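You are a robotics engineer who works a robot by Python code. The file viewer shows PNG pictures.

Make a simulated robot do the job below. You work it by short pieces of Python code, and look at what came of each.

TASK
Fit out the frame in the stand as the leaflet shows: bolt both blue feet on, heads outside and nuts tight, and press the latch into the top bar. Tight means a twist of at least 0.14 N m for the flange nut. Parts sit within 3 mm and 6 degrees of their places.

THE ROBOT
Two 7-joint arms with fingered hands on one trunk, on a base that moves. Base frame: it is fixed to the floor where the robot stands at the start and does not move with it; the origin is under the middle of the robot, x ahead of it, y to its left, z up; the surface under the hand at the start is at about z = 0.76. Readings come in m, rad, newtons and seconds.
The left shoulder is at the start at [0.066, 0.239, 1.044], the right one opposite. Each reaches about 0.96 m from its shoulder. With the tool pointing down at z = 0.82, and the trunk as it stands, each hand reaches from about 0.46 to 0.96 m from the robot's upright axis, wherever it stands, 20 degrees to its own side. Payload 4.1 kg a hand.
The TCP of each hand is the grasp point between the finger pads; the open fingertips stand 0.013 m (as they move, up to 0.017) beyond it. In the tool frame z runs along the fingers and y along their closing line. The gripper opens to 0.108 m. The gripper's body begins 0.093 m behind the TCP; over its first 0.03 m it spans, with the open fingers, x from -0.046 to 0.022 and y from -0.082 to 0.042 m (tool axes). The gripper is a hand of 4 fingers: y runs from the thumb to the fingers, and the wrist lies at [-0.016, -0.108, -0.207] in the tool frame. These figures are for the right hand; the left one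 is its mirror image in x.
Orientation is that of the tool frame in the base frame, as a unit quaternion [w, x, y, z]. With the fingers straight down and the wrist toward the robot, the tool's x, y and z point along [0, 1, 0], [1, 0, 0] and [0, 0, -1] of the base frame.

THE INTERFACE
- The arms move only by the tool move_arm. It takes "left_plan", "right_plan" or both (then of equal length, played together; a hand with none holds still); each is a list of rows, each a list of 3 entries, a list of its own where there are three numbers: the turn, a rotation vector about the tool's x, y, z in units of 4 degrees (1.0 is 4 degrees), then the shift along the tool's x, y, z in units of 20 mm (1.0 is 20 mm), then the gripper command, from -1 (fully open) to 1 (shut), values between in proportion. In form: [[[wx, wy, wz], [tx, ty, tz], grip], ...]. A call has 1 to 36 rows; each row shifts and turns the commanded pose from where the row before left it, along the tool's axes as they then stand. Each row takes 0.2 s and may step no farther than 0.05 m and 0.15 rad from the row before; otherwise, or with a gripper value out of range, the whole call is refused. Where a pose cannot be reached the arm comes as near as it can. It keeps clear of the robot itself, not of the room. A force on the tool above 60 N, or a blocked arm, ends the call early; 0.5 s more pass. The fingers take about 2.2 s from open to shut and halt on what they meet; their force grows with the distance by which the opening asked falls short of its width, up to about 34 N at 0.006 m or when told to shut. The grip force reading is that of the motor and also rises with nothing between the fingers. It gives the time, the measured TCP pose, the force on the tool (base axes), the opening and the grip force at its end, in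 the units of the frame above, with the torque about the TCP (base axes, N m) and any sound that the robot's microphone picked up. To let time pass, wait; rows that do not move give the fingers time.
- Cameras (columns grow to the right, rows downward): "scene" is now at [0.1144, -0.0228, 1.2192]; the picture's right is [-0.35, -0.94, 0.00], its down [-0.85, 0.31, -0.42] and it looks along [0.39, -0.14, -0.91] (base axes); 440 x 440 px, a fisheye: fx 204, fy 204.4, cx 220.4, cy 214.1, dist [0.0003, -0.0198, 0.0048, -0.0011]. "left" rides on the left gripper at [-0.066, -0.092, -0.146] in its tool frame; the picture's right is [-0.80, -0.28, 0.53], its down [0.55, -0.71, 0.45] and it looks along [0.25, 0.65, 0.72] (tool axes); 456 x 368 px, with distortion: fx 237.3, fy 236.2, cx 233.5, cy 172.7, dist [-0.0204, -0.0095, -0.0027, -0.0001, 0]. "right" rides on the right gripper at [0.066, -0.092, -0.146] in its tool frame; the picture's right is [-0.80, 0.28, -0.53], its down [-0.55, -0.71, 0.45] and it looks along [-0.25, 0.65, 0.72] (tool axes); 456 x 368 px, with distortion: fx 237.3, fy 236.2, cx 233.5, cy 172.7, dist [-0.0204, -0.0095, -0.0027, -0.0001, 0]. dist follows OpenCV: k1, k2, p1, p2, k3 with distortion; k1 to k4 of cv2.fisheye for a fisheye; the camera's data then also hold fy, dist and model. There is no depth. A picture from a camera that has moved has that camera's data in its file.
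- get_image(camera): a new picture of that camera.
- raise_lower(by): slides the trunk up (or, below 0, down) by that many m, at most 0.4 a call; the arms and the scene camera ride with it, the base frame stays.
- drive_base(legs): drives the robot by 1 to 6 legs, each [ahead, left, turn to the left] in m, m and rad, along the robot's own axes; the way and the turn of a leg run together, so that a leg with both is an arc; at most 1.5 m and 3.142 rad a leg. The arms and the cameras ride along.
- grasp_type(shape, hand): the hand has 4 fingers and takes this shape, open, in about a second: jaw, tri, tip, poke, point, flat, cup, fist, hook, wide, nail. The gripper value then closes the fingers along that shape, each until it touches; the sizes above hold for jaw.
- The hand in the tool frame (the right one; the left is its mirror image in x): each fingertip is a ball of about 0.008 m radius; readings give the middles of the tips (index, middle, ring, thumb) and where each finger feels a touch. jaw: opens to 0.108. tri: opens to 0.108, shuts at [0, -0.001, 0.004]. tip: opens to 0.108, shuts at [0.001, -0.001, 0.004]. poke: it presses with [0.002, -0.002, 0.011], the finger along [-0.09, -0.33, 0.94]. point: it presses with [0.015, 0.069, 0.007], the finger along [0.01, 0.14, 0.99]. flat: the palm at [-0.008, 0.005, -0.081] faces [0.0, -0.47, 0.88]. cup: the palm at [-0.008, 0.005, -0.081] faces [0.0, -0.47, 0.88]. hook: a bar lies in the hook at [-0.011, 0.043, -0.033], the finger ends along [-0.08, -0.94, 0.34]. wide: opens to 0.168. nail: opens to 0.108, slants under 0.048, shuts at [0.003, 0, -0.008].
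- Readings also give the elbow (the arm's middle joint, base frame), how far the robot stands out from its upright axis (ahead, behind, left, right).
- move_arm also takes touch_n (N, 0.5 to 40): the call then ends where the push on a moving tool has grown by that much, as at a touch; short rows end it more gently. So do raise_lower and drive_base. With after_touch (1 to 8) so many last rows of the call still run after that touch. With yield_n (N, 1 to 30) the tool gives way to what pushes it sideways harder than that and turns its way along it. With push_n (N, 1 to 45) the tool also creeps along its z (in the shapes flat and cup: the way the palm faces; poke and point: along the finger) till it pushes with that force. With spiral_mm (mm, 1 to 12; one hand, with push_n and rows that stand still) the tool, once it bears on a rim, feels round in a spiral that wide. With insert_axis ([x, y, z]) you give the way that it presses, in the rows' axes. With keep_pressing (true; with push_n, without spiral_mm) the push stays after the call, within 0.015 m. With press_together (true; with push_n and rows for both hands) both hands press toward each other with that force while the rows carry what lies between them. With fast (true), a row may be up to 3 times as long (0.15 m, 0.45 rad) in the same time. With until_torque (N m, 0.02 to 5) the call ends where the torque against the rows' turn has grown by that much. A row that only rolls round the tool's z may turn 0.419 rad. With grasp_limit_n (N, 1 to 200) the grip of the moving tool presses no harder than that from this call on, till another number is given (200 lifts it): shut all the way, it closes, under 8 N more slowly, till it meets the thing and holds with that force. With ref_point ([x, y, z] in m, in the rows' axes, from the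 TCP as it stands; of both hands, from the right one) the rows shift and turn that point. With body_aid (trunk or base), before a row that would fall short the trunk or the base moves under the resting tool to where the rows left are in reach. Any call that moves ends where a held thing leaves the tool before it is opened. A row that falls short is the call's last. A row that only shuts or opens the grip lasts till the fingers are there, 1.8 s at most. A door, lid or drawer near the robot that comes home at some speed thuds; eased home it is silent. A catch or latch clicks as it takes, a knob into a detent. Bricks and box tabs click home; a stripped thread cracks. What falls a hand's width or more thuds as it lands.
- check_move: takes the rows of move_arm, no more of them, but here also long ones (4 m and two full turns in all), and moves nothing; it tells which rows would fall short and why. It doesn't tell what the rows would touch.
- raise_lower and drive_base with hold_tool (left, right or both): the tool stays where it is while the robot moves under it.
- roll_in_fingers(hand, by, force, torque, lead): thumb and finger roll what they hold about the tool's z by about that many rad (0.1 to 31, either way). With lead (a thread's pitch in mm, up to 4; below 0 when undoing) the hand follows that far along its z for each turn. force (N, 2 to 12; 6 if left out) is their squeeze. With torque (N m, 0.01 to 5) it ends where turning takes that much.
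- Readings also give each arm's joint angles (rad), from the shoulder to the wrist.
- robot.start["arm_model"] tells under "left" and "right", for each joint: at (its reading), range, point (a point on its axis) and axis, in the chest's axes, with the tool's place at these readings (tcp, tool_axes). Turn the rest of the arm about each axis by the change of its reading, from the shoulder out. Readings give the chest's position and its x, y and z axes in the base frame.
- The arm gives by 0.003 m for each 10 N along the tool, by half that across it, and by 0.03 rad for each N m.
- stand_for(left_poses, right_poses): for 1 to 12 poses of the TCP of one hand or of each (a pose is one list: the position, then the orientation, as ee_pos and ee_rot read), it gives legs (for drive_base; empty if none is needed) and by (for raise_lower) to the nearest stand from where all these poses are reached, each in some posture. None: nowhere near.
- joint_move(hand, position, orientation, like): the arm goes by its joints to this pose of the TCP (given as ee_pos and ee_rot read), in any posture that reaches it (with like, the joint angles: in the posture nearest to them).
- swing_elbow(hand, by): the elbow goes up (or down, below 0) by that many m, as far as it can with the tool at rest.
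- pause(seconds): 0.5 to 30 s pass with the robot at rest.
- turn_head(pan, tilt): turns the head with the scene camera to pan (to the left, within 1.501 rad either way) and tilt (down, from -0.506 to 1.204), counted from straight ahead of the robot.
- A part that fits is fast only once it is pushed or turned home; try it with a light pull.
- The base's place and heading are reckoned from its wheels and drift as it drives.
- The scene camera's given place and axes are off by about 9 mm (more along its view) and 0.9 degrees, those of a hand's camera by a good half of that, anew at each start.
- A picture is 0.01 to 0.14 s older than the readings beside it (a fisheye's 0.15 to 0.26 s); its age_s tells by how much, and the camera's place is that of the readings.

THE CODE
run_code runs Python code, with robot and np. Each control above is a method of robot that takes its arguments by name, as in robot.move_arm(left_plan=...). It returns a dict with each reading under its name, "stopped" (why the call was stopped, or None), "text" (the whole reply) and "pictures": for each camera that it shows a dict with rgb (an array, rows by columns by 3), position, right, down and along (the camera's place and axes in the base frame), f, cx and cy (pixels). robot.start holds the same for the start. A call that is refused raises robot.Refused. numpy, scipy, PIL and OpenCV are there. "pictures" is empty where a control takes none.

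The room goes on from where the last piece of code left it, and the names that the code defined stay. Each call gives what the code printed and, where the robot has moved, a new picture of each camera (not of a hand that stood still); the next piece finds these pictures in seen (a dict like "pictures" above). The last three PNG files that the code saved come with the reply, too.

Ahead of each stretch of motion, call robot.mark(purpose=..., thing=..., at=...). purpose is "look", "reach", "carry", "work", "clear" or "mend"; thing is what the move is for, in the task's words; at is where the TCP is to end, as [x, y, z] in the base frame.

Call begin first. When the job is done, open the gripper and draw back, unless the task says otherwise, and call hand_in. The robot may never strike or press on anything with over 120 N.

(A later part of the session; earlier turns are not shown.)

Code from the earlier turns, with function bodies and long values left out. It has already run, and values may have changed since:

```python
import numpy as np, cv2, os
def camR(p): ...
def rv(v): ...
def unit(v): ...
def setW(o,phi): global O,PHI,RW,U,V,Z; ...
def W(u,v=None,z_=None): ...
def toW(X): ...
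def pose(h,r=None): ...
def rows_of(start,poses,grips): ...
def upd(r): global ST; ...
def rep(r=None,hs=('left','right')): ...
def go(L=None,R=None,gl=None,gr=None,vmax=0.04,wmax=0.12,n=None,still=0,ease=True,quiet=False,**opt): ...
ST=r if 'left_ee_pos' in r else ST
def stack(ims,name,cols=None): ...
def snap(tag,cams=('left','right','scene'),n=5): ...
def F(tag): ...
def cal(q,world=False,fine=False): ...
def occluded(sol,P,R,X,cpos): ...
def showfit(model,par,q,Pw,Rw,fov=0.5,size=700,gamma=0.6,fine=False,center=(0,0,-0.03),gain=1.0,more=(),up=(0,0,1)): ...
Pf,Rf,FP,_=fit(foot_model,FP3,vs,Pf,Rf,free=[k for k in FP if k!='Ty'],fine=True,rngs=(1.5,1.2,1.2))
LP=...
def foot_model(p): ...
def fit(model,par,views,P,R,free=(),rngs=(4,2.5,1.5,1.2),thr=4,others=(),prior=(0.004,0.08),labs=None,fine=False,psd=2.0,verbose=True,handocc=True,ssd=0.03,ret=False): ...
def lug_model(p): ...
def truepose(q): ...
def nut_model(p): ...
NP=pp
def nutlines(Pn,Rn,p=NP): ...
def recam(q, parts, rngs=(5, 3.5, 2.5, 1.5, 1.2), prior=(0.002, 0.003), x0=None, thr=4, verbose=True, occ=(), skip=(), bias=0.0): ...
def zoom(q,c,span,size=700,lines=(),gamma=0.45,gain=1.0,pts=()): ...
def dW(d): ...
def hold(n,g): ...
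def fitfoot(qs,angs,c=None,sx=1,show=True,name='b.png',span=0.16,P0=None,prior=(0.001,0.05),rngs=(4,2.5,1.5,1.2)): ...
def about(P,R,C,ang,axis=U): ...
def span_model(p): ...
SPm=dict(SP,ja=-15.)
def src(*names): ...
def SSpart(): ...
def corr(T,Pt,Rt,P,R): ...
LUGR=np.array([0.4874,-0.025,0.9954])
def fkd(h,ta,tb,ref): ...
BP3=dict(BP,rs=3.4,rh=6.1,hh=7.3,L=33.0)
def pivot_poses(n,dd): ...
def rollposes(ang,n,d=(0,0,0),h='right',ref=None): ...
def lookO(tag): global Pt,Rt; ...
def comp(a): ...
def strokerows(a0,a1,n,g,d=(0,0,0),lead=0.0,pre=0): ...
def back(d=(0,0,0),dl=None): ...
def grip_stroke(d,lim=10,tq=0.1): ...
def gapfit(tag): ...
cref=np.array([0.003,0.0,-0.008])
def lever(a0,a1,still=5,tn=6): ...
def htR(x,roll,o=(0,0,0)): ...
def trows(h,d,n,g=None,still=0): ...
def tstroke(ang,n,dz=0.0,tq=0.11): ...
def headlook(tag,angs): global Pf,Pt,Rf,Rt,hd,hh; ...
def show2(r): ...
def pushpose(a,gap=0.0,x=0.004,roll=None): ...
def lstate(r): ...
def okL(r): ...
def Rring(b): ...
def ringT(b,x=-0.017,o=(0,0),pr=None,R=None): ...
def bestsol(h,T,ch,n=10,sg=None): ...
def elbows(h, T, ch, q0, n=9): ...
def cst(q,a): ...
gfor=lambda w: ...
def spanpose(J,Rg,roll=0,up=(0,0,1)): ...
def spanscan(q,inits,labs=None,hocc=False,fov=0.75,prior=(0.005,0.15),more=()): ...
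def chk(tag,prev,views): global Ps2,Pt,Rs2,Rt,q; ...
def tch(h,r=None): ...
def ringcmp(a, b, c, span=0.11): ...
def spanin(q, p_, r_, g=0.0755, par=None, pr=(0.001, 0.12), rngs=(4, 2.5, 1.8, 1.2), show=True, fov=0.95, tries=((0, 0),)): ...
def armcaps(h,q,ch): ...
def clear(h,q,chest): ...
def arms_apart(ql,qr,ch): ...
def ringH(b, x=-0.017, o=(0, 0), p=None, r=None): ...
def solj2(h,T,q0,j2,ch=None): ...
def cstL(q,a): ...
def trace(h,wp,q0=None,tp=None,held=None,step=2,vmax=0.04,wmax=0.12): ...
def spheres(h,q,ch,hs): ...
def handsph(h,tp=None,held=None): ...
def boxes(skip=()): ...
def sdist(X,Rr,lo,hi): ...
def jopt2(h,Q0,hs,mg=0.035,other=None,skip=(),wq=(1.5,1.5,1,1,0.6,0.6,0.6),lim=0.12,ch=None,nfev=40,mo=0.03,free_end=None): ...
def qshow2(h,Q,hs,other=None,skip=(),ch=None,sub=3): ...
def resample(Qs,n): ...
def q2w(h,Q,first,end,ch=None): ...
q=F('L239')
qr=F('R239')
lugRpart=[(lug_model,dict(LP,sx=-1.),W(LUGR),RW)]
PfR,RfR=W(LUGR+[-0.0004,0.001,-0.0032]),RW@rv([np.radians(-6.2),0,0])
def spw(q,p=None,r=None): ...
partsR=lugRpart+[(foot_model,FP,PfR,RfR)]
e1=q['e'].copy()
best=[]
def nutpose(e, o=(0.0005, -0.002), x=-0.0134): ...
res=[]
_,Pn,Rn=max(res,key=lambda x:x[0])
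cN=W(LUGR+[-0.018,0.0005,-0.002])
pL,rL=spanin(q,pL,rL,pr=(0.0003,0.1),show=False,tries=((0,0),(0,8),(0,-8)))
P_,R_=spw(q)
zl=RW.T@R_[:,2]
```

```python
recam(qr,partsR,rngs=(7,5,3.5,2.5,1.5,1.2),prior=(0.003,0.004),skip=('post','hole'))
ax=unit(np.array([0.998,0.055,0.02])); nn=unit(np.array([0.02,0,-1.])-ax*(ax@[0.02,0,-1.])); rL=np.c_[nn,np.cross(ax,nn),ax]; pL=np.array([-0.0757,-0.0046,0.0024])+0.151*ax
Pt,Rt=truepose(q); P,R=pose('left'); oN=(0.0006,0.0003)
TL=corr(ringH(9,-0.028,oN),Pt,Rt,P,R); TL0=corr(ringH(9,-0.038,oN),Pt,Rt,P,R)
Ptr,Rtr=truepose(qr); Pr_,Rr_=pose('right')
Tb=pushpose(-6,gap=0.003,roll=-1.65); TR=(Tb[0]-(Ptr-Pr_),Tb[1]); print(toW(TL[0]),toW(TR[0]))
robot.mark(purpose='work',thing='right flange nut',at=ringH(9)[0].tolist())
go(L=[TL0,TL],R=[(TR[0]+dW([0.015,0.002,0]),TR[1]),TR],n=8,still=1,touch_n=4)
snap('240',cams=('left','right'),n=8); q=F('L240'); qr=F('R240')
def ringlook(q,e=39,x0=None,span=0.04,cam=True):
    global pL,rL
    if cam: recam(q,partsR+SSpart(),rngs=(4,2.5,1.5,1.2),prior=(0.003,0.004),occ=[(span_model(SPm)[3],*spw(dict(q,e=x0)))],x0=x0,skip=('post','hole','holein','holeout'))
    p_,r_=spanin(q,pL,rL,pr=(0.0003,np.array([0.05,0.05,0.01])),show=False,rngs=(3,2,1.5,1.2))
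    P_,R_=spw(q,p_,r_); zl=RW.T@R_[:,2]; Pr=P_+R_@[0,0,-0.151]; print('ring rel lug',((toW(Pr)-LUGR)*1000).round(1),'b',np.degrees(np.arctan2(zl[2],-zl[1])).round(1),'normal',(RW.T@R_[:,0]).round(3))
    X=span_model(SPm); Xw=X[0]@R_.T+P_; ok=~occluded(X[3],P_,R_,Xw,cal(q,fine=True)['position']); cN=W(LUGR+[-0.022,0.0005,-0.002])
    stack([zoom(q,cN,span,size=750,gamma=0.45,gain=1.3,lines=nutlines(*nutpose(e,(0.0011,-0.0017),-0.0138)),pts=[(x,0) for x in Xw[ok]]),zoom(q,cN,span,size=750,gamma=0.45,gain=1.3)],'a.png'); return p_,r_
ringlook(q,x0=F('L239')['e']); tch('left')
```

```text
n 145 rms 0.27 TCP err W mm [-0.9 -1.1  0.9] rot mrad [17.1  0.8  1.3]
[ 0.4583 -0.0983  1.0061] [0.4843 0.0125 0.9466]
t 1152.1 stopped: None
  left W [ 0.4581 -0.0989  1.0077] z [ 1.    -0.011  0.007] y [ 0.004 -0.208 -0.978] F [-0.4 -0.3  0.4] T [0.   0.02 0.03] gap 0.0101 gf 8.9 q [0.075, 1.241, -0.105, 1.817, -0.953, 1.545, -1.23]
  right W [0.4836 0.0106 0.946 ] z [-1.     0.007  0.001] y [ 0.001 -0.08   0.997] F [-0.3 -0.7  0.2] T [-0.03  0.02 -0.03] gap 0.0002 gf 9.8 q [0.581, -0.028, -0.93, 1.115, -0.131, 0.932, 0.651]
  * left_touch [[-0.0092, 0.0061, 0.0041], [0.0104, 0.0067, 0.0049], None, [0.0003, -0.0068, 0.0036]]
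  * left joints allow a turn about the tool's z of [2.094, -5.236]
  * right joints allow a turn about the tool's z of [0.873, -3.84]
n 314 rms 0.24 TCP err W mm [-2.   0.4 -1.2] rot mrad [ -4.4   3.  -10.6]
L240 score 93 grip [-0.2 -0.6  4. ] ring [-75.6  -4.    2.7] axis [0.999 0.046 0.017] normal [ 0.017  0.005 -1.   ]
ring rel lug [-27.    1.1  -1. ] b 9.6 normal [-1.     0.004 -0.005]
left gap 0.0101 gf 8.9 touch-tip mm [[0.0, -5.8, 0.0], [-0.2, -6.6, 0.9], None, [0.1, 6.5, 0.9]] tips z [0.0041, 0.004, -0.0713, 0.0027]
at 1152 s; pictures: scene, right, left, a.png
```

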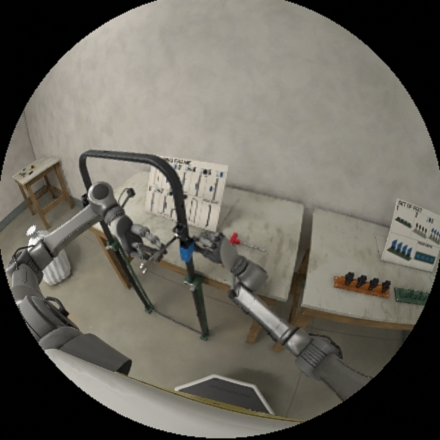

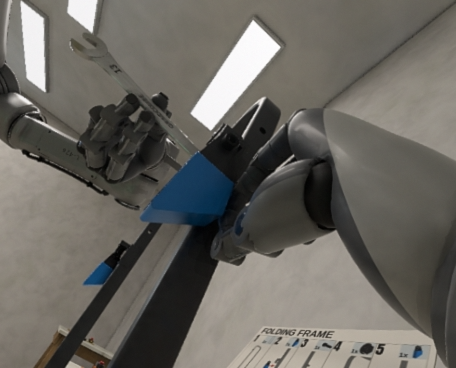

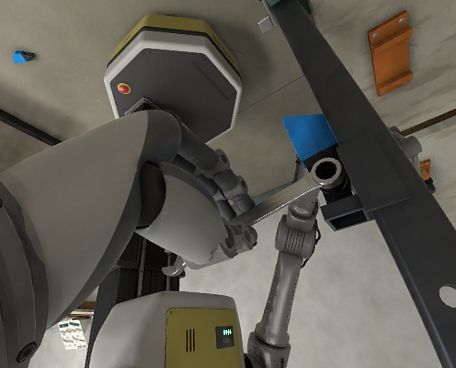

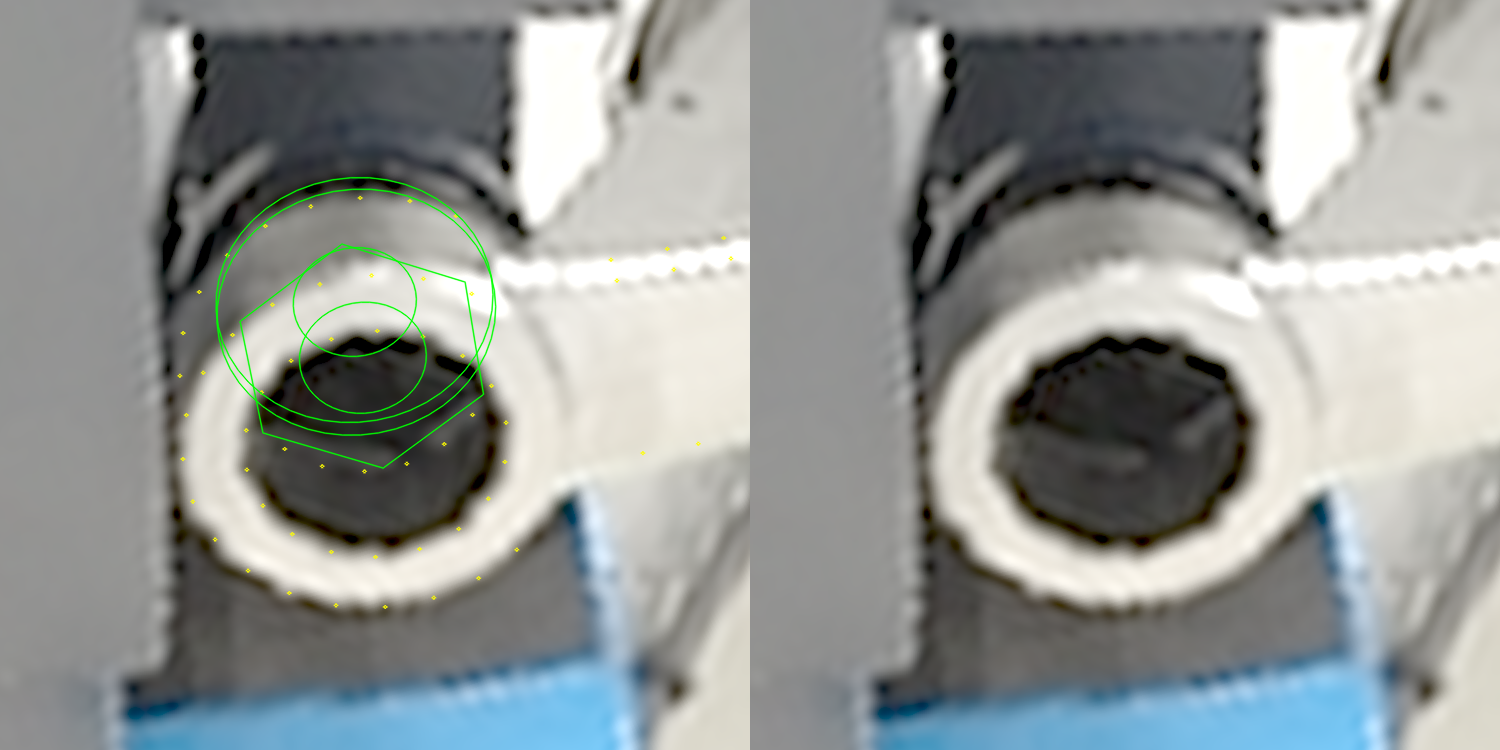

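```python
recam(q,lugRpart+SSpart(),rngs=(2.5,1.5,1.2),prior=(0.003,0.004),occ=[(span_model(SPm)[3],*spw(q))],x0=q['e'],skip=('post','hole'))
recam(qr,lugRpart,rngs=(4,2.5,1.5,1.2),prior=(0.002,0.003),skip=('hole',),x0=F('R239')['e'],occ=[(foot_model(FP)[3],PfR,RW@rv([np.radians(-14),0,0]))])
Pf2,Rf2=fitfoot([q,qr],(-6,-11,-16,-21),LUGR,-1,P0=PfR,name='a.png')
print(ST.get('right_touch'))
```

```text
n 255 rms 0.23 TCP err W mm [-1.8 -0.  -1.1] rot mrad [-3.7  3.2 -9.2]
n 60 rms 0.27 TCP err W mm [ 0.4 -0.9 -1.5] rot mrad [1.6 0.2 4.2]
-6 score 159.7 rel to lug mm [-0.14  0.87 -3.21] rot deg [-7.34  2.59 -0.69]
-11 score 164.2 rel to lug mm [-0.43  0.81 -2.91] rot deg [-7.22  2.61 -0.93]
-16 score 123.5 rel to lug mm [-0.76  1.01 -3.69] rot deg [-17.7    2.1   -1.33]
-21 score 124.6 rel to lug mm [-0.95  1.5  -3.52] rot deg [-20.49  -0.95  -0.22]
None
at 1152 s; pictures: a.png
```

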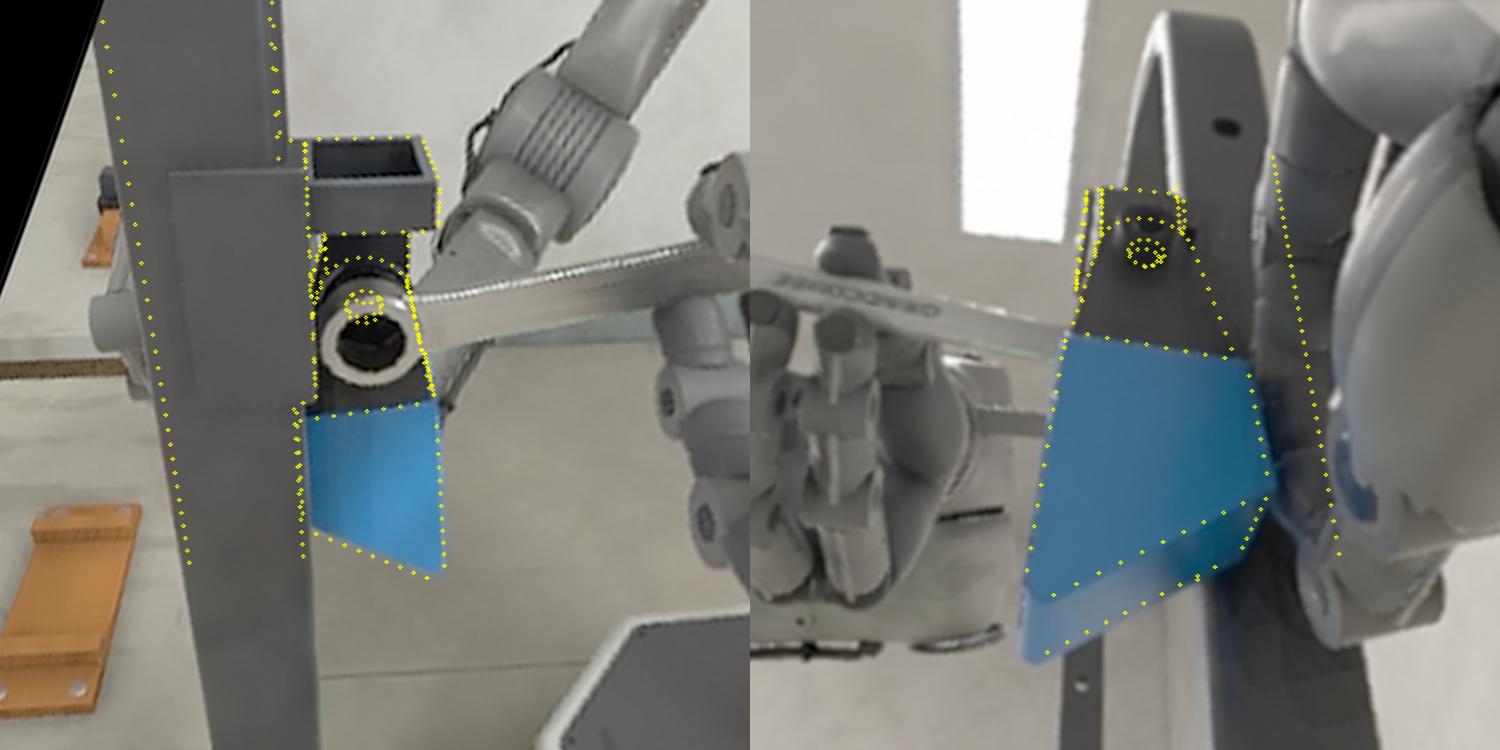

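```python
PfR2,RfR2=Pf2,Rf2; partsR=lugRpart+[(foot_model,FP,W(LUGR+[-0.0004,0.0009,-0.0031]),RW@rv([np.radians(-7.5),0,0]))]
def ringrows(steps,h='left'):
    # steps: list of (du,dv,dz in mm, db in deg) offsets of the ring from now
    P,R=pose(h); C=P+R@(pL+rL@[0,0,-0.151]); ps=[]
    for du,dv,dz,db in steps:
        P2,R2=about(P,R,C,-np.radians(db),U); ps.append((P2+dW(np.array([du,dv,dz])/1000),R2))
    return rows_of((P,R),ps,[1.0]*len(ps))
st_=[(1.5,-0.2,-0.6,0.6),(2.6,-0.2,-0.7,1)]+[(3.2+0.1*k,-0.2+0.5*np.sin(k*np.pi/2),-0.7+0.5*np.cos(k*np.pi/2),1+1.8*np.sin(k*np.pi/2.5)) for k in range(5)]+[(3.6,-0.2,-0.7,1)]
r=upd(robot.move_arm(left_plan=ringrows(st_)+hold(3,1.0),touch_n=3)); rep(r,['left']); tch('left')
snap('241',cams=('left',),n=8); q=F('L241'); print(fkd('left','L240','L241',pL+rL@[0,0,-0.151]))
ringlook(q,e=40.5,x0=F('L240')['e']);
```

```text
t 1157.2 stopped: None
  left W [ 0.4625 -0.0991  1.0084] z [ 1.    -0.01   0.009] y [ 0.006 -0.223 -0.975] F [-0.4 -0.7 -1.2] T [-0.   -0.01  0.02] gap 0.0101 gf 8.8 q [0.082, 1.241, -0.113, 1.822, -0.949, 1.543, -1.211]
  * left_mean force [0.25, 0.21, -0.7]
  * left_touch [[-0.0086, 0.0066, 0.0037], [0.0091, 0.0063, 0.0039], None, [-0.0011, -0.0067, 0.0025]]
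  * right_mean force [0.29, 0.11, 0.19]
  * left joints allow a turn about the tool's z of [2.094, -5.236]
left gap 0.0101 gf 8.8 touch-tip mm [[0.6, -5.3, -0.4], [0.4, -7.2, 0.5], None, [-1.3, 6.6, -0.2]] tips z [0.0041, 0.0034, -0.0713, 0.0027]
(array([ 2.85, -0.12, -0.16]), array([ 4.36, -0.35, -0.44]))
n 327 rms 0.25 TCP err W mm [-2.  -0.2 -1.5] rot mrad [-2.2  5.1 -9.7]
L241 score 91 grip [-0.4 -0.3  3.9] ring [-75.8  -4.4   3.3] axis [0.998 0.055 0.007] normal [ 0.007  0.002 -1.   ]
ring rel lug [-22.    0.4  -1.3] b 9.9 normal [-1.     0.012 -0.004]
at 1157 s; pictures: scene, left, a.png
```

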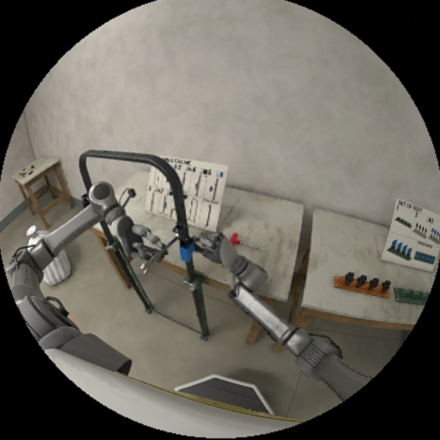

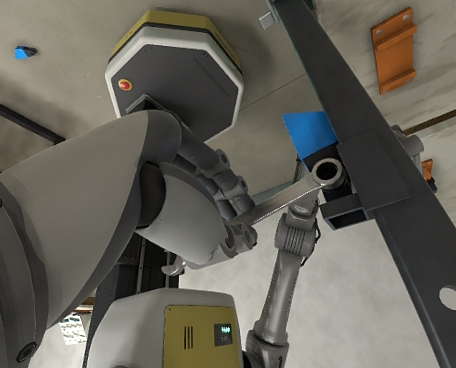

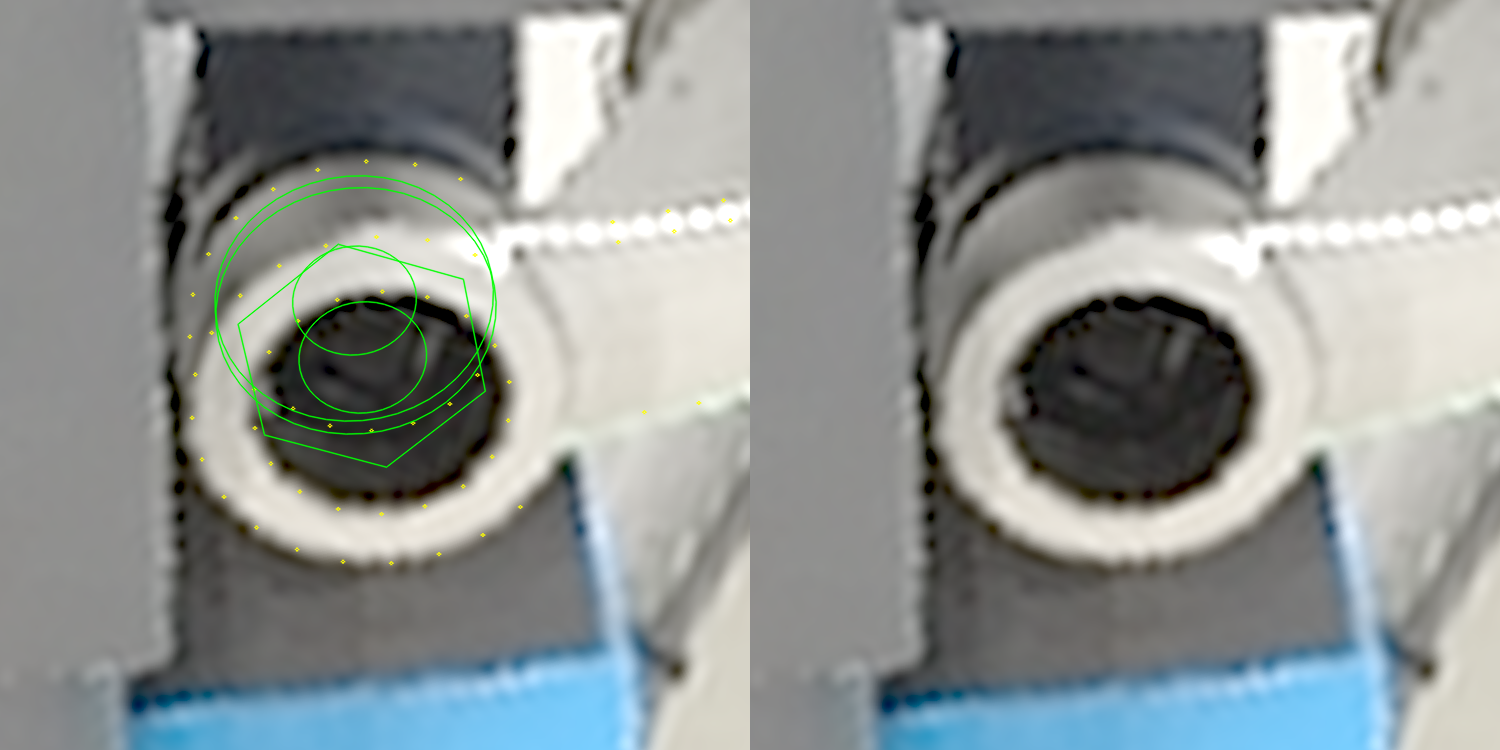

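```python
st_=[(0.9+0.2*k,0.2+0.6*np.sin(k*np.pi/2.5),-0.2+0.6*np.cos(k*np.pi/2.5),2.2*np.sin(k*np.pi/3.5)) for k in range(7)]+[(2.1,0.2,-0.2,0)]
r=upd(robot.move_arm(left_plan=ringrows(st_)+hold(3,1.0),touch_n=3)); rep(r,['left']); tch('left')
snap('242',cams=('left',),n=8); q=F('L242'); print(fkd('left','L241','L242',pL+rL@[0,0,-0.151]))
ringlook(q,e=40.5,x0=F('L241')['e'])
cN=W(LUGR+[-0.022,0.0005,-0.002])
stack([zoom(F(t),cN,0.036,size=500,gamma=0.4,gain=1.7) for t in('L240','L241','L242')],'b.png')
```

```text
t 1162.1 stopped: None
  left W [ 0.4656 -0.0994  1.0065] z [ 1.    -0.006  0.003] y [ 0.001 -0.226 -0.974] F [ 0.5  0.9 -1. ] T [0.03 0.   0.  ] gap 0.0105 gf 9.0 q [0.079, 1.241, -0.113, 1.831, -0.955, 1.538, -1.206]
  * left_mean force [0.19, 0.42, -0.59]
  * left_touch [[-0.0088, 0.0063, 0.0038], [0.0099, 0.0076, 0.0039], None, [-0.0013, -0.0069, 0.0037]]
  * right_mean force [-0.17, 0.28, 0.0]
  * left joints allow a turn about the tool's z of [2.094, -5.236]
left gap 0.0105 gf 9.0 touch-tip mm [[0.4, -5.6, -0.3], [1.2, -5.9, 0.5], None, [-1.5, 6.4, 1.0]] tips z [0.0041, 0.0034, -0.0713, 0.0027]
(array([ 2.11, -1.43, -1.41]), array([ 2.68, -0.36, -2.11]))
n 322 rms 0.25 TCP err W mm [-3.6 -1.5 -0.5] rot mrad [ -1.5   0.9 -10.9]
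L242 score 94 grip [-0.5 -0.5  4.1] ring [-75.8  -6.    3.1] axis [0.997 0.073 0.012] normal [ 0.012  0.002 -1.   ]
ring rel lug [-21.   -0.8  -0.8] b 9.0 normal [-1.     0.004 -0.002]
at 1162 s; pictures: scene, a.png, b.png
```

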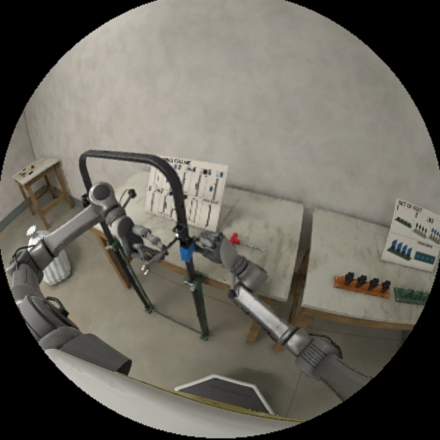

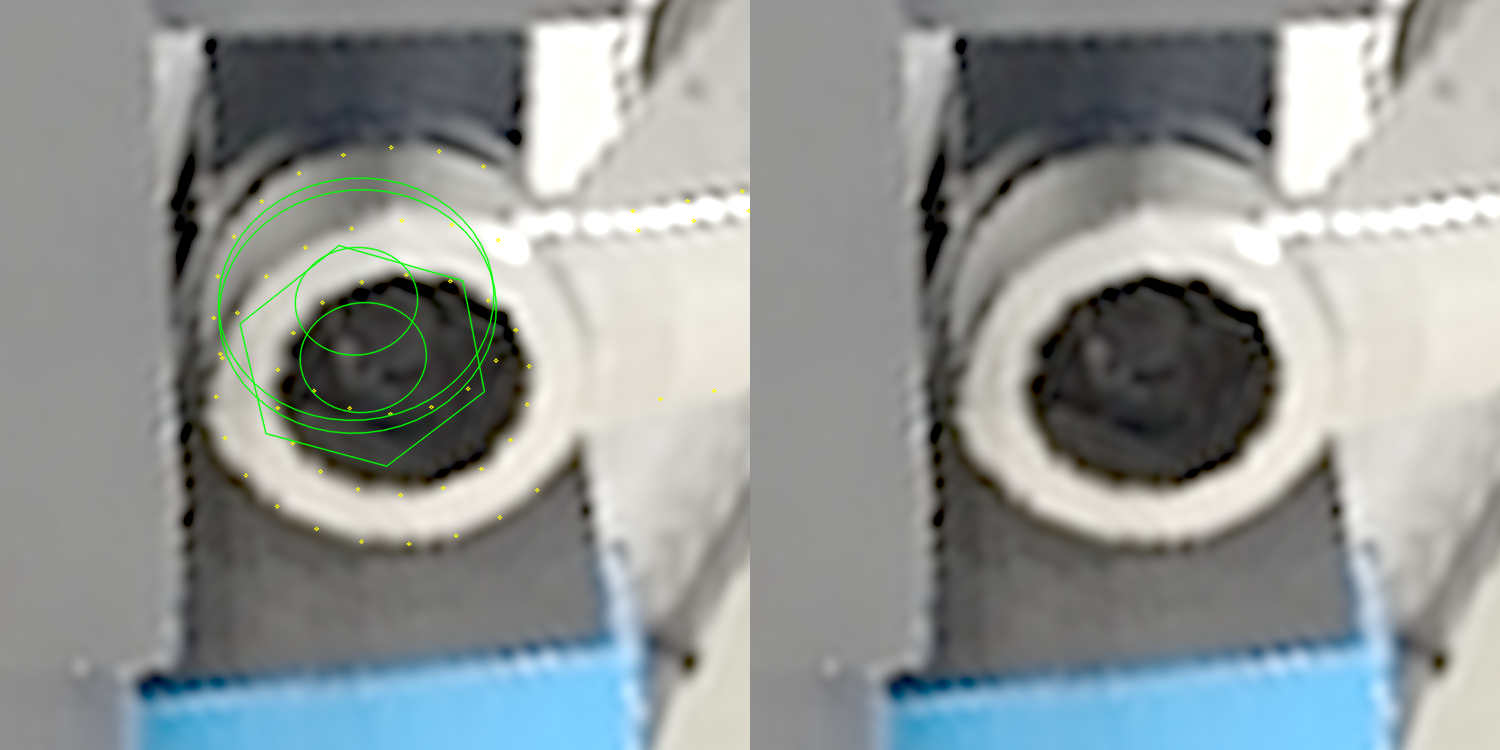

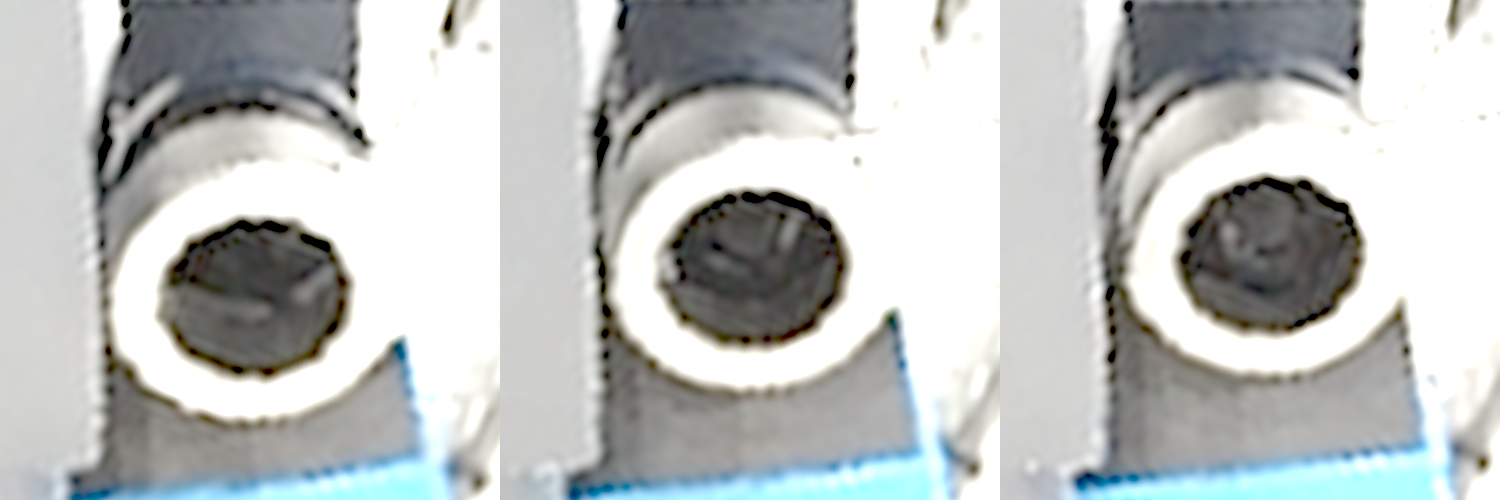

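```python
snap('242b',cams=('right',),n=8); qr=F('R242b'); qr0=F('R240')
# the right hand has not moved: compare the spanner between R240 and now, both with the same camera fix
e0=F('R239')['e']*1.0
recam(qr0,partsR,rngs=(3,2,1.5,1.2),prior=(0.003,0.004),skip=('post','hole','holein','holeout'),x0=e0); qr['e']=qr0['e'].copy()
out=[]
for ql_,qr_ in((F('L240'),qr0),(q,qr)):
    P0_,R0_=spw(ql_)
    P_,R_,_,ob=fit(span_model,SPm,[(ql_,None),(qr_,None)],P0_,R0_,fine=True,prior=(0.003,np.array([0.04,0.04,0.01])),ssd=0.002,rngs=(4,2.5,1.8,1.2),others=[(m(p_)[3],a,b) for m,p_,a,b in partsR],thr=3)
    zl=RW.T@R_[:,2]; print('ring',((toW(P_+R_@[0,0,-0.151])-LUGR)*1000).round(1),'axis',zl.round(3)); out.append((P_,R_))
stack([showfit(span_model,SPm,q_,*T_,fov=0.6,size=750,fine=True,center=(0,0,-0.08),gain=1.3,more=partsR) for q_,T_ in zip((qr0,qr),out)],'a.png')
```

```text
n 120 rms 0.27 TCP err W mm [-1.7 -0.6  1.5] rot mrad [ 2.9 -4.3  7.5]
n [96, 97] rms px 0.29 moved mm [ 1.2 -0.4  0.2] deg [ 0.2 -0.5 -0.4] sd [0.17 0.07 0.14] [0.1  0.16 0.3 ] scale [0.005 0.002] {}
ring [-27.3   0.5  -0.6] axis [ 0.008 -0.987  0.161]
n [77, 94] rms px 0.29 moved mm [ 3.   0.8 -0.9] deg [ 1.1  2.2 -0.8] sd [0.13 0.08 0.11] [0.11 0.16 0.31] scale [-0. -0.] {}
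ring [-12.9  -1.1  -5.9] axis [-0.035 -0.981  0.192]
at 1164 s; pictures: a.png
```

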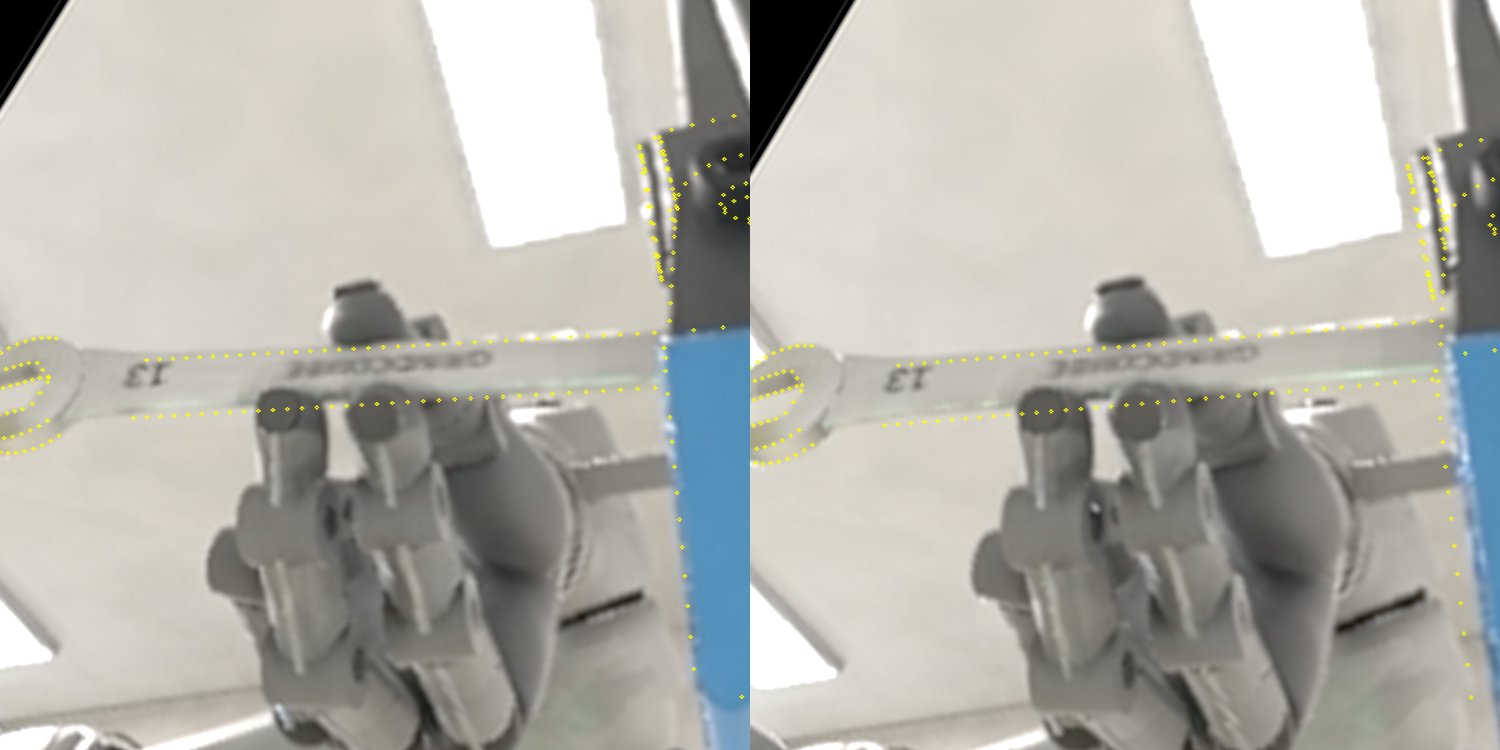

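```python
def ringturn(db,n,d=(0,0,0),still=5,tn=6,C=None):
    P,R=pose('left'); C=P+R@np.array([-0.0757,-0.0052,0.003]); ps=[]
    for f in np.linspace(0,1,n+1)[1:]:
        P2,R2=about(P,R,C,-np.radians(db)*f,U); ps.append((P2+dW(np.array(d)/1000*min(1,2*f)),R2))
    r=upd(robot.move_arm(left_plan=rows_of((P,R),ps,[1.0]*n)+hold(still,1.0),touch_n=tn)); twistrep(r); return r
def twistrep(r):
    c=LUGR+[0,0.0005,-0.002]; P,R=pose('right',r); t=[x for x in (r.get('right_touch') or []) if x]; cp=np.mean(t,0) if t else cref+[0.008,0,0]
    rr=toW(P+R@cp)-c; Fm=RW.T@r.get('right_mean force',r['right_force']); Pl,Rl=pose('left',r); Fl=RW.T@r.get('left_mean force',r['left_force'])+[0,0,0.72]; rl=toW(Pl)-c
    print(r['t'],r['stopped'],'| right F',Fm.round(2),'r',(rr*1000).round(0),'twist',round(float(np.cross(rr,Fm)[0]),3),'| left F',Fl.round(2),'twist',round(float(np.cross(rl,Fl)[0]),3),'T',(RW.T@r['left_torque']).round(2),'hand b',round(np.degrees(np.arctan2(rl[2],-rl[1])),1),[(k,r[k]) for k in r if 'sound' in k or 'hear' in k]); tch('left',r); print('  right touch',r.get('right_touch'))
r=ringturn(-8,4,(1.5,0.7,0.8))
snap('243',cams=('left','right'),n=8); q=F('L243'); qr=F('R243'); print(fkd('left','L242','L243',pL+rL@[0,0,-0.151]))
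ringlook(q,e=40.5,x0=F('L242')['e']);
```

```text
1168.8 None | right F [0.47 2.17 0.27] r [ 11.  22. -26.] twist 0.062 | left F [-0.63 -0.78  2.  ] twist -0.147 T [-0.03 -0.02  0.01] hand b 3.3 []
left gap 0.0107 gf 9.5 touch-tip mm [[1.2, -6.1, -0.1], [1.6, -6.6, 1.0], None, [0.5, 7.2, 0.4]] tips z [0.0043, 0.0033, -0.0713, 0.0018]
  right touch [[0.0114, 0.0218, -0.0156], None, None, None]
(array([1.31, 0.6 , 1.63]), array([2.34, 0.67, 2.08]))
n 305 rms 0.23 TCP err W mm [-3.8 -1.2 -0.8] rot mrad [-6.4  1.7 -7.4]
L243 score 96 grip [-0.1 -0.6  4. ] ring [-75.5  -4.    2.2] axis [0.999 0.045 0.024] normal [ 0.024 -0.002 -1.   ]
ring rel lug [-20.1  -0.5  -1.3] b 2.7 normal [-1.    -0.006  0.001]
at 1169 s; pictures: scene, left, a.png
```

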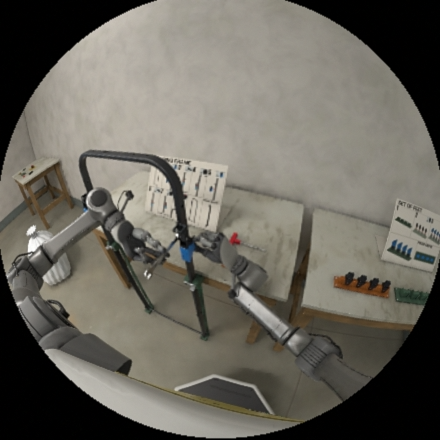

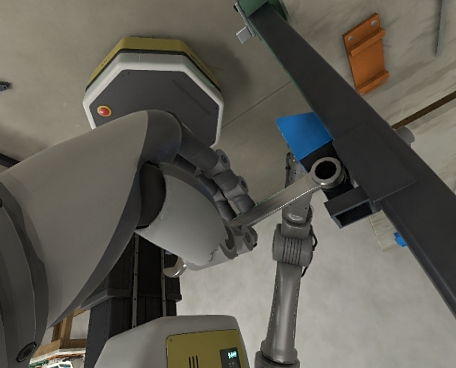

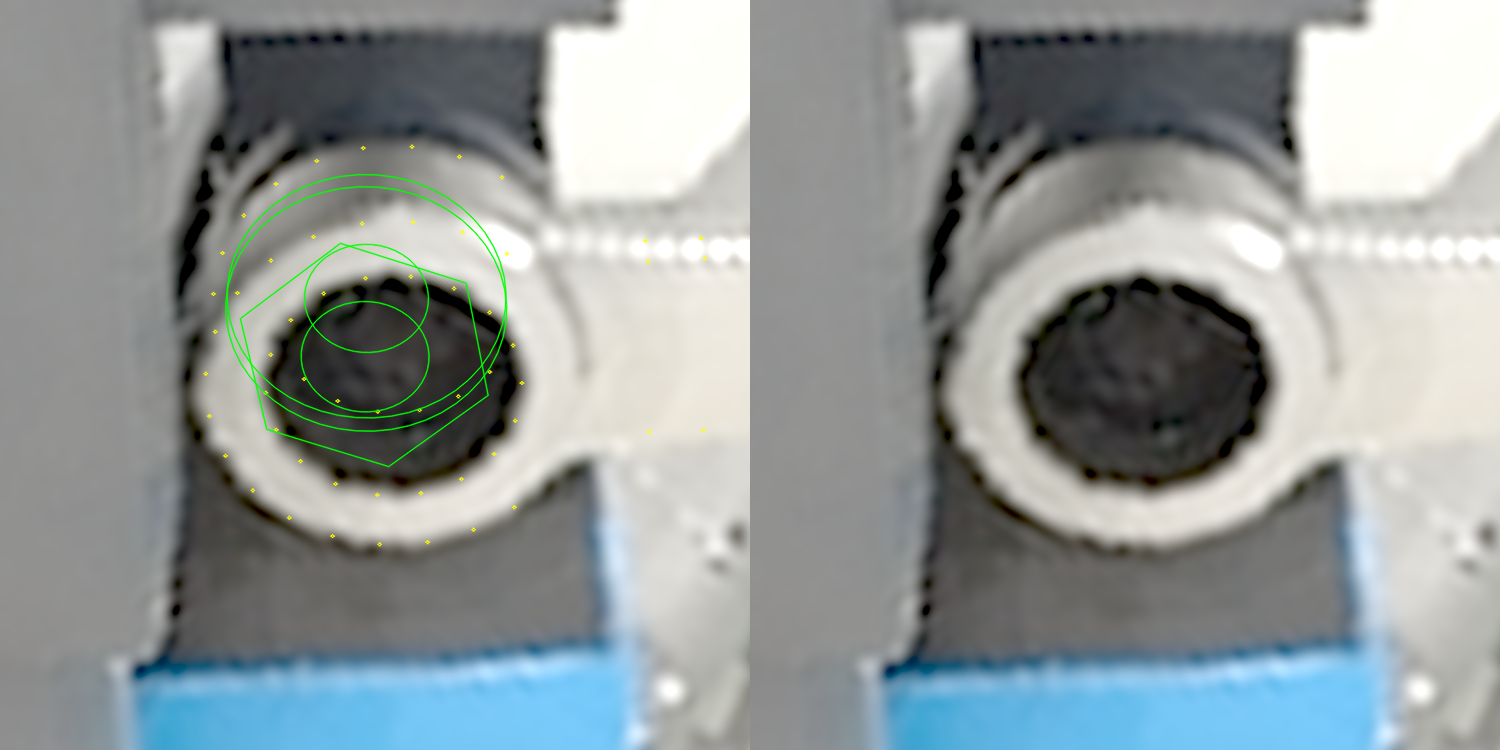

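```python
def wr(r):
    c=LUGR+[0,0.0005,-0.002]; o=[]
    for h in('left','right'):
        P,R=pose(h,r); F_=RW.T@r.get(h+'_mean force',r[h+'_force'])+([0,0,0.72] if h=='left' else 0); o+=[h,round(float(np.cross(toW(P)-c,F_)[0]),3),'+',round(float((RW.T@r[h+'_torque'])[0]),3)]
    print(*o)
wr(ST)
r=ringturn(-14,5,(0,0,0)); wr(r)
snap('244',cams=('left','right'),n=6); q=F('L244'); qr=F('R244')
ringlook(q,e=40.5,x0=F('L243')['e'],span=0.05);
```

```text
left -0.147 + -0.035 right 0.111 + -0.015
1175.6 None | right F [1.01 4.05 0.79] r [ 13.  23. -27.] twist 0.129 | left F [-1.1  -3.19  2.61] twist -0.238 T [-0.01 -0.02  0.02] hand b -11.2 []
left gap 0.0085 gf 8.3 touch-tip mm [[-0.6, -7.1, -0.8], [0.8, -6.1, -0.4], None, [-0.2, 6.3, 1.2]] tips z [0.0043, 0.0033, -0.0713, 0.0018]
  right touch [[0.0125, 0.0212, -0.0157], None, None, None]
left -0.238 + -0.013 right 0.222 + -0.025
n 242 rms 0.25 TCP err W mm [ 0.1 -0.5 -0.9] rot mrad [-3.7  4.7 -7.8]
L244 score 90 grip [ 0.4 -0.7  4. ] ring [-75.   -4.    2.9] axis [0.999 0.044 0.014] normal [ 0.014  0.001 -1.   ]
ring rel lug [-19.    0.1  -1.9] b -11.4 normal [-1.     0.006  0.001]
at 1176 s; pictures: scene, left, a.png
```

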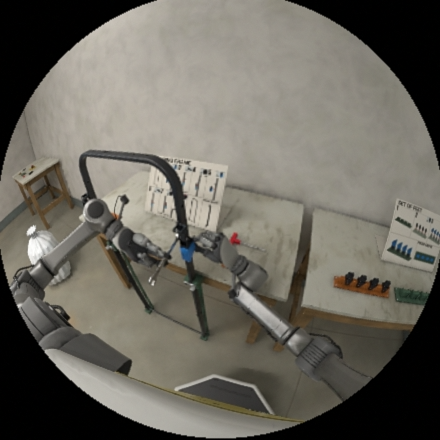

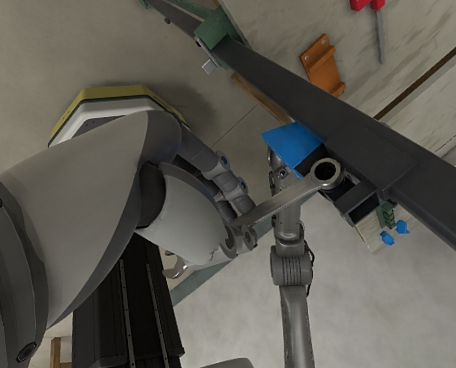

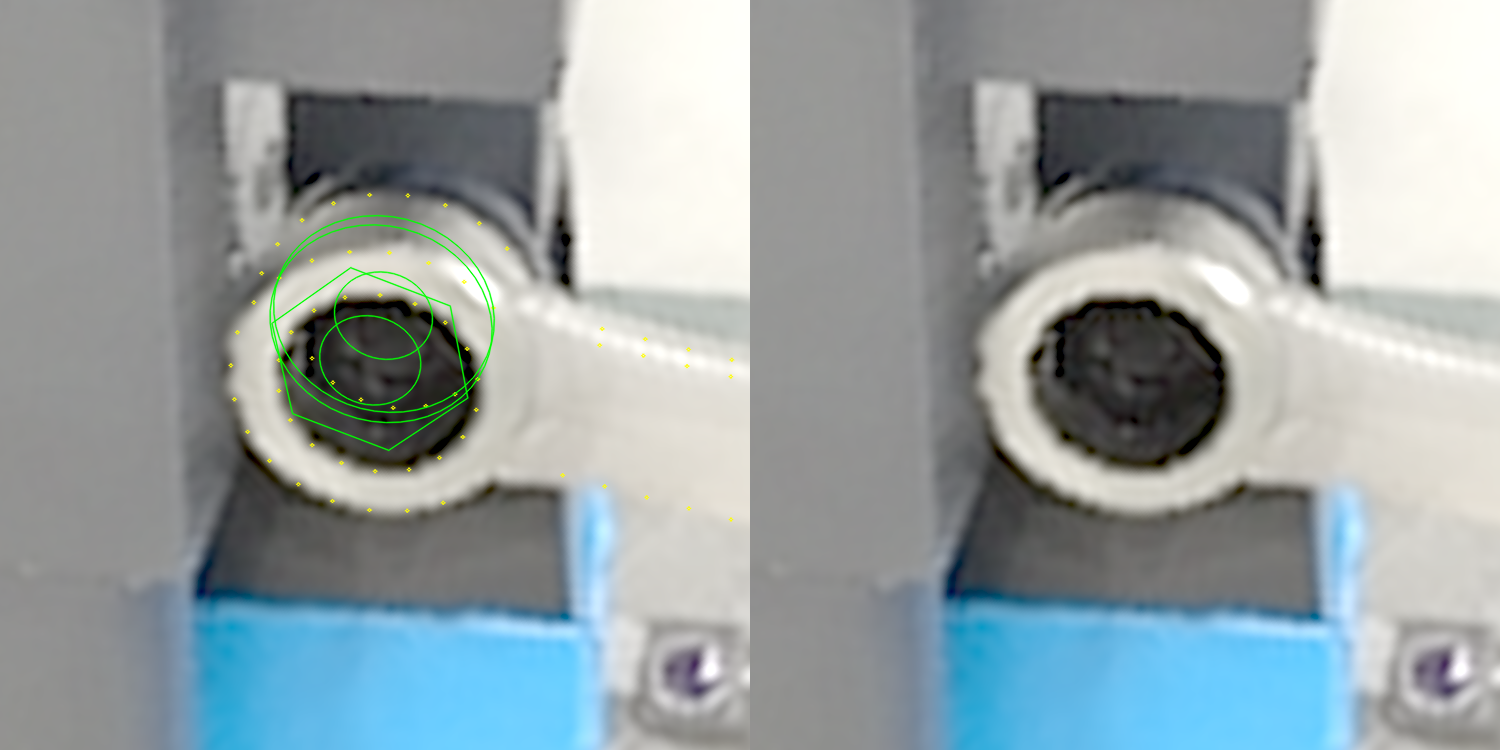

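```python
def footang(ql,qr_,angs):
    return fitfoot([ql,qr_],angs,LUGR,-1,P0=W(LUGR+[0.0005,0,-0.0025]),show=False,prior=(0.0015,0.06))
for t,a in(('243',(-5,-1,3)),('244',(-1,3,7))):
    qr_=F('R'+t); recam(qr_,lugRpart,rngs=(3,2,1.5,1.2),prior=(0.002,0.003),skip=('hole',),x0=F('R240')['e'],occ=[(foot_model(FP)[3],PfR,RW)],verbose=False)
    footang(F('L'+t),qr_,a)
r=ringturn(-14,5,(-0.3,-2.0,-0.3)); wr(r)
snap('245',cams=('left','right'),n=5); q=F('L245'); qr=F('R245')
partsR=lugRpart+[(foot_model,FP,W(LUGR+[0.0005,0,-0.0025]),RW@rv([np.radians(2),0,0]))]
ringlook(q,e=40.5,x0=F('L244')['e'],span=0.05)
recam(qr,lugRpart,rngs=(3,2,1.5,1.2),prior=(0.002,0.003),skip=('hole',),x0=F('R244')['e'],occ=[(foot_model(FP)[3],PfR,RW)],verbose=False); footang(q,qr,(-1,3,7));
```

```text
-5 score 195.9 rel to lug mm [ 4.08  0.4  -3.99] rot deg [-4.93  1.37  1.1 ]
-1 score 178.7 rel to lug mm [ 2.61  0.32 -3.41] rot deg [-3.48  0.1   0.92]
3 score 170.4 rel to lug mm [ 2.32  0.25 -3.11] rot deg [-3.23  0.14  1.1 ]
-1 score 145.7 rel to lug mm [ 5.29  1.31 -5.45] rot deg [-2.83  2.32 -2.52]
3 score 150.3 rel to lug mm [ 1.75  0.32 -2.91] rot deg [-0.36  0.75  0.28]
7 score 158.0 rel to lug mm [ 2.08  0.07 -2.98] rot deg [0.24 5.49 0.86]
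1182.4 None | right F [1.16 4.94 1.07] r [ 13.  23. -28.] twist 0.161 | left F [-0.88 -0.88  3.85] twist -0.286 T [0.02 0.01 0.02] hand b -24.8 []
left gap 0.0086 gf 9.1 touch-tip mm [[0.2, -6.7, -0.6], [-0.7, -5.1, -0.8], None, [0.7, 5.5, 1.3]] tips z [0.0043, 0.0043, -0.0713, 0.0018]
  right touch [[0.0122, 0.021, -0.0158], None, None, None]
left -0.286 + 0.021 right 0.275 + -0.027
n 193 rms 0.27 TCP err W mm [-1.8 -0.6 -1.5] rot mrad [-6.1  1.2 -3.6]
L245 score 87 grip [ 0.1 -0.8  4. ] ring [-75.3  -4.4   2.5] axis [0.999 0.048 0.02 ] normal [ 0.02   0.003 -1.   ]
ring rel lug [-19.3   0.5  -1.8] b -25.2 normal [-1.    -0.002 -0.006]
-1 score 155.1 rel to lug mm [ 6.69  0.9  -6.89] rot deg [-2.32  2.49 -2.9 ]
3 score 155.8 rel to lug mm [ 0.32  0.33 -2.4 ] rot deg [-0.47  1.58  0.96]
7 score 146.3 rel to lug mm [-0.96  0.45 -1.05] rot deg [0.04 2.48 1.58]
at 1183 s; pictures: scene, left, a.png
```

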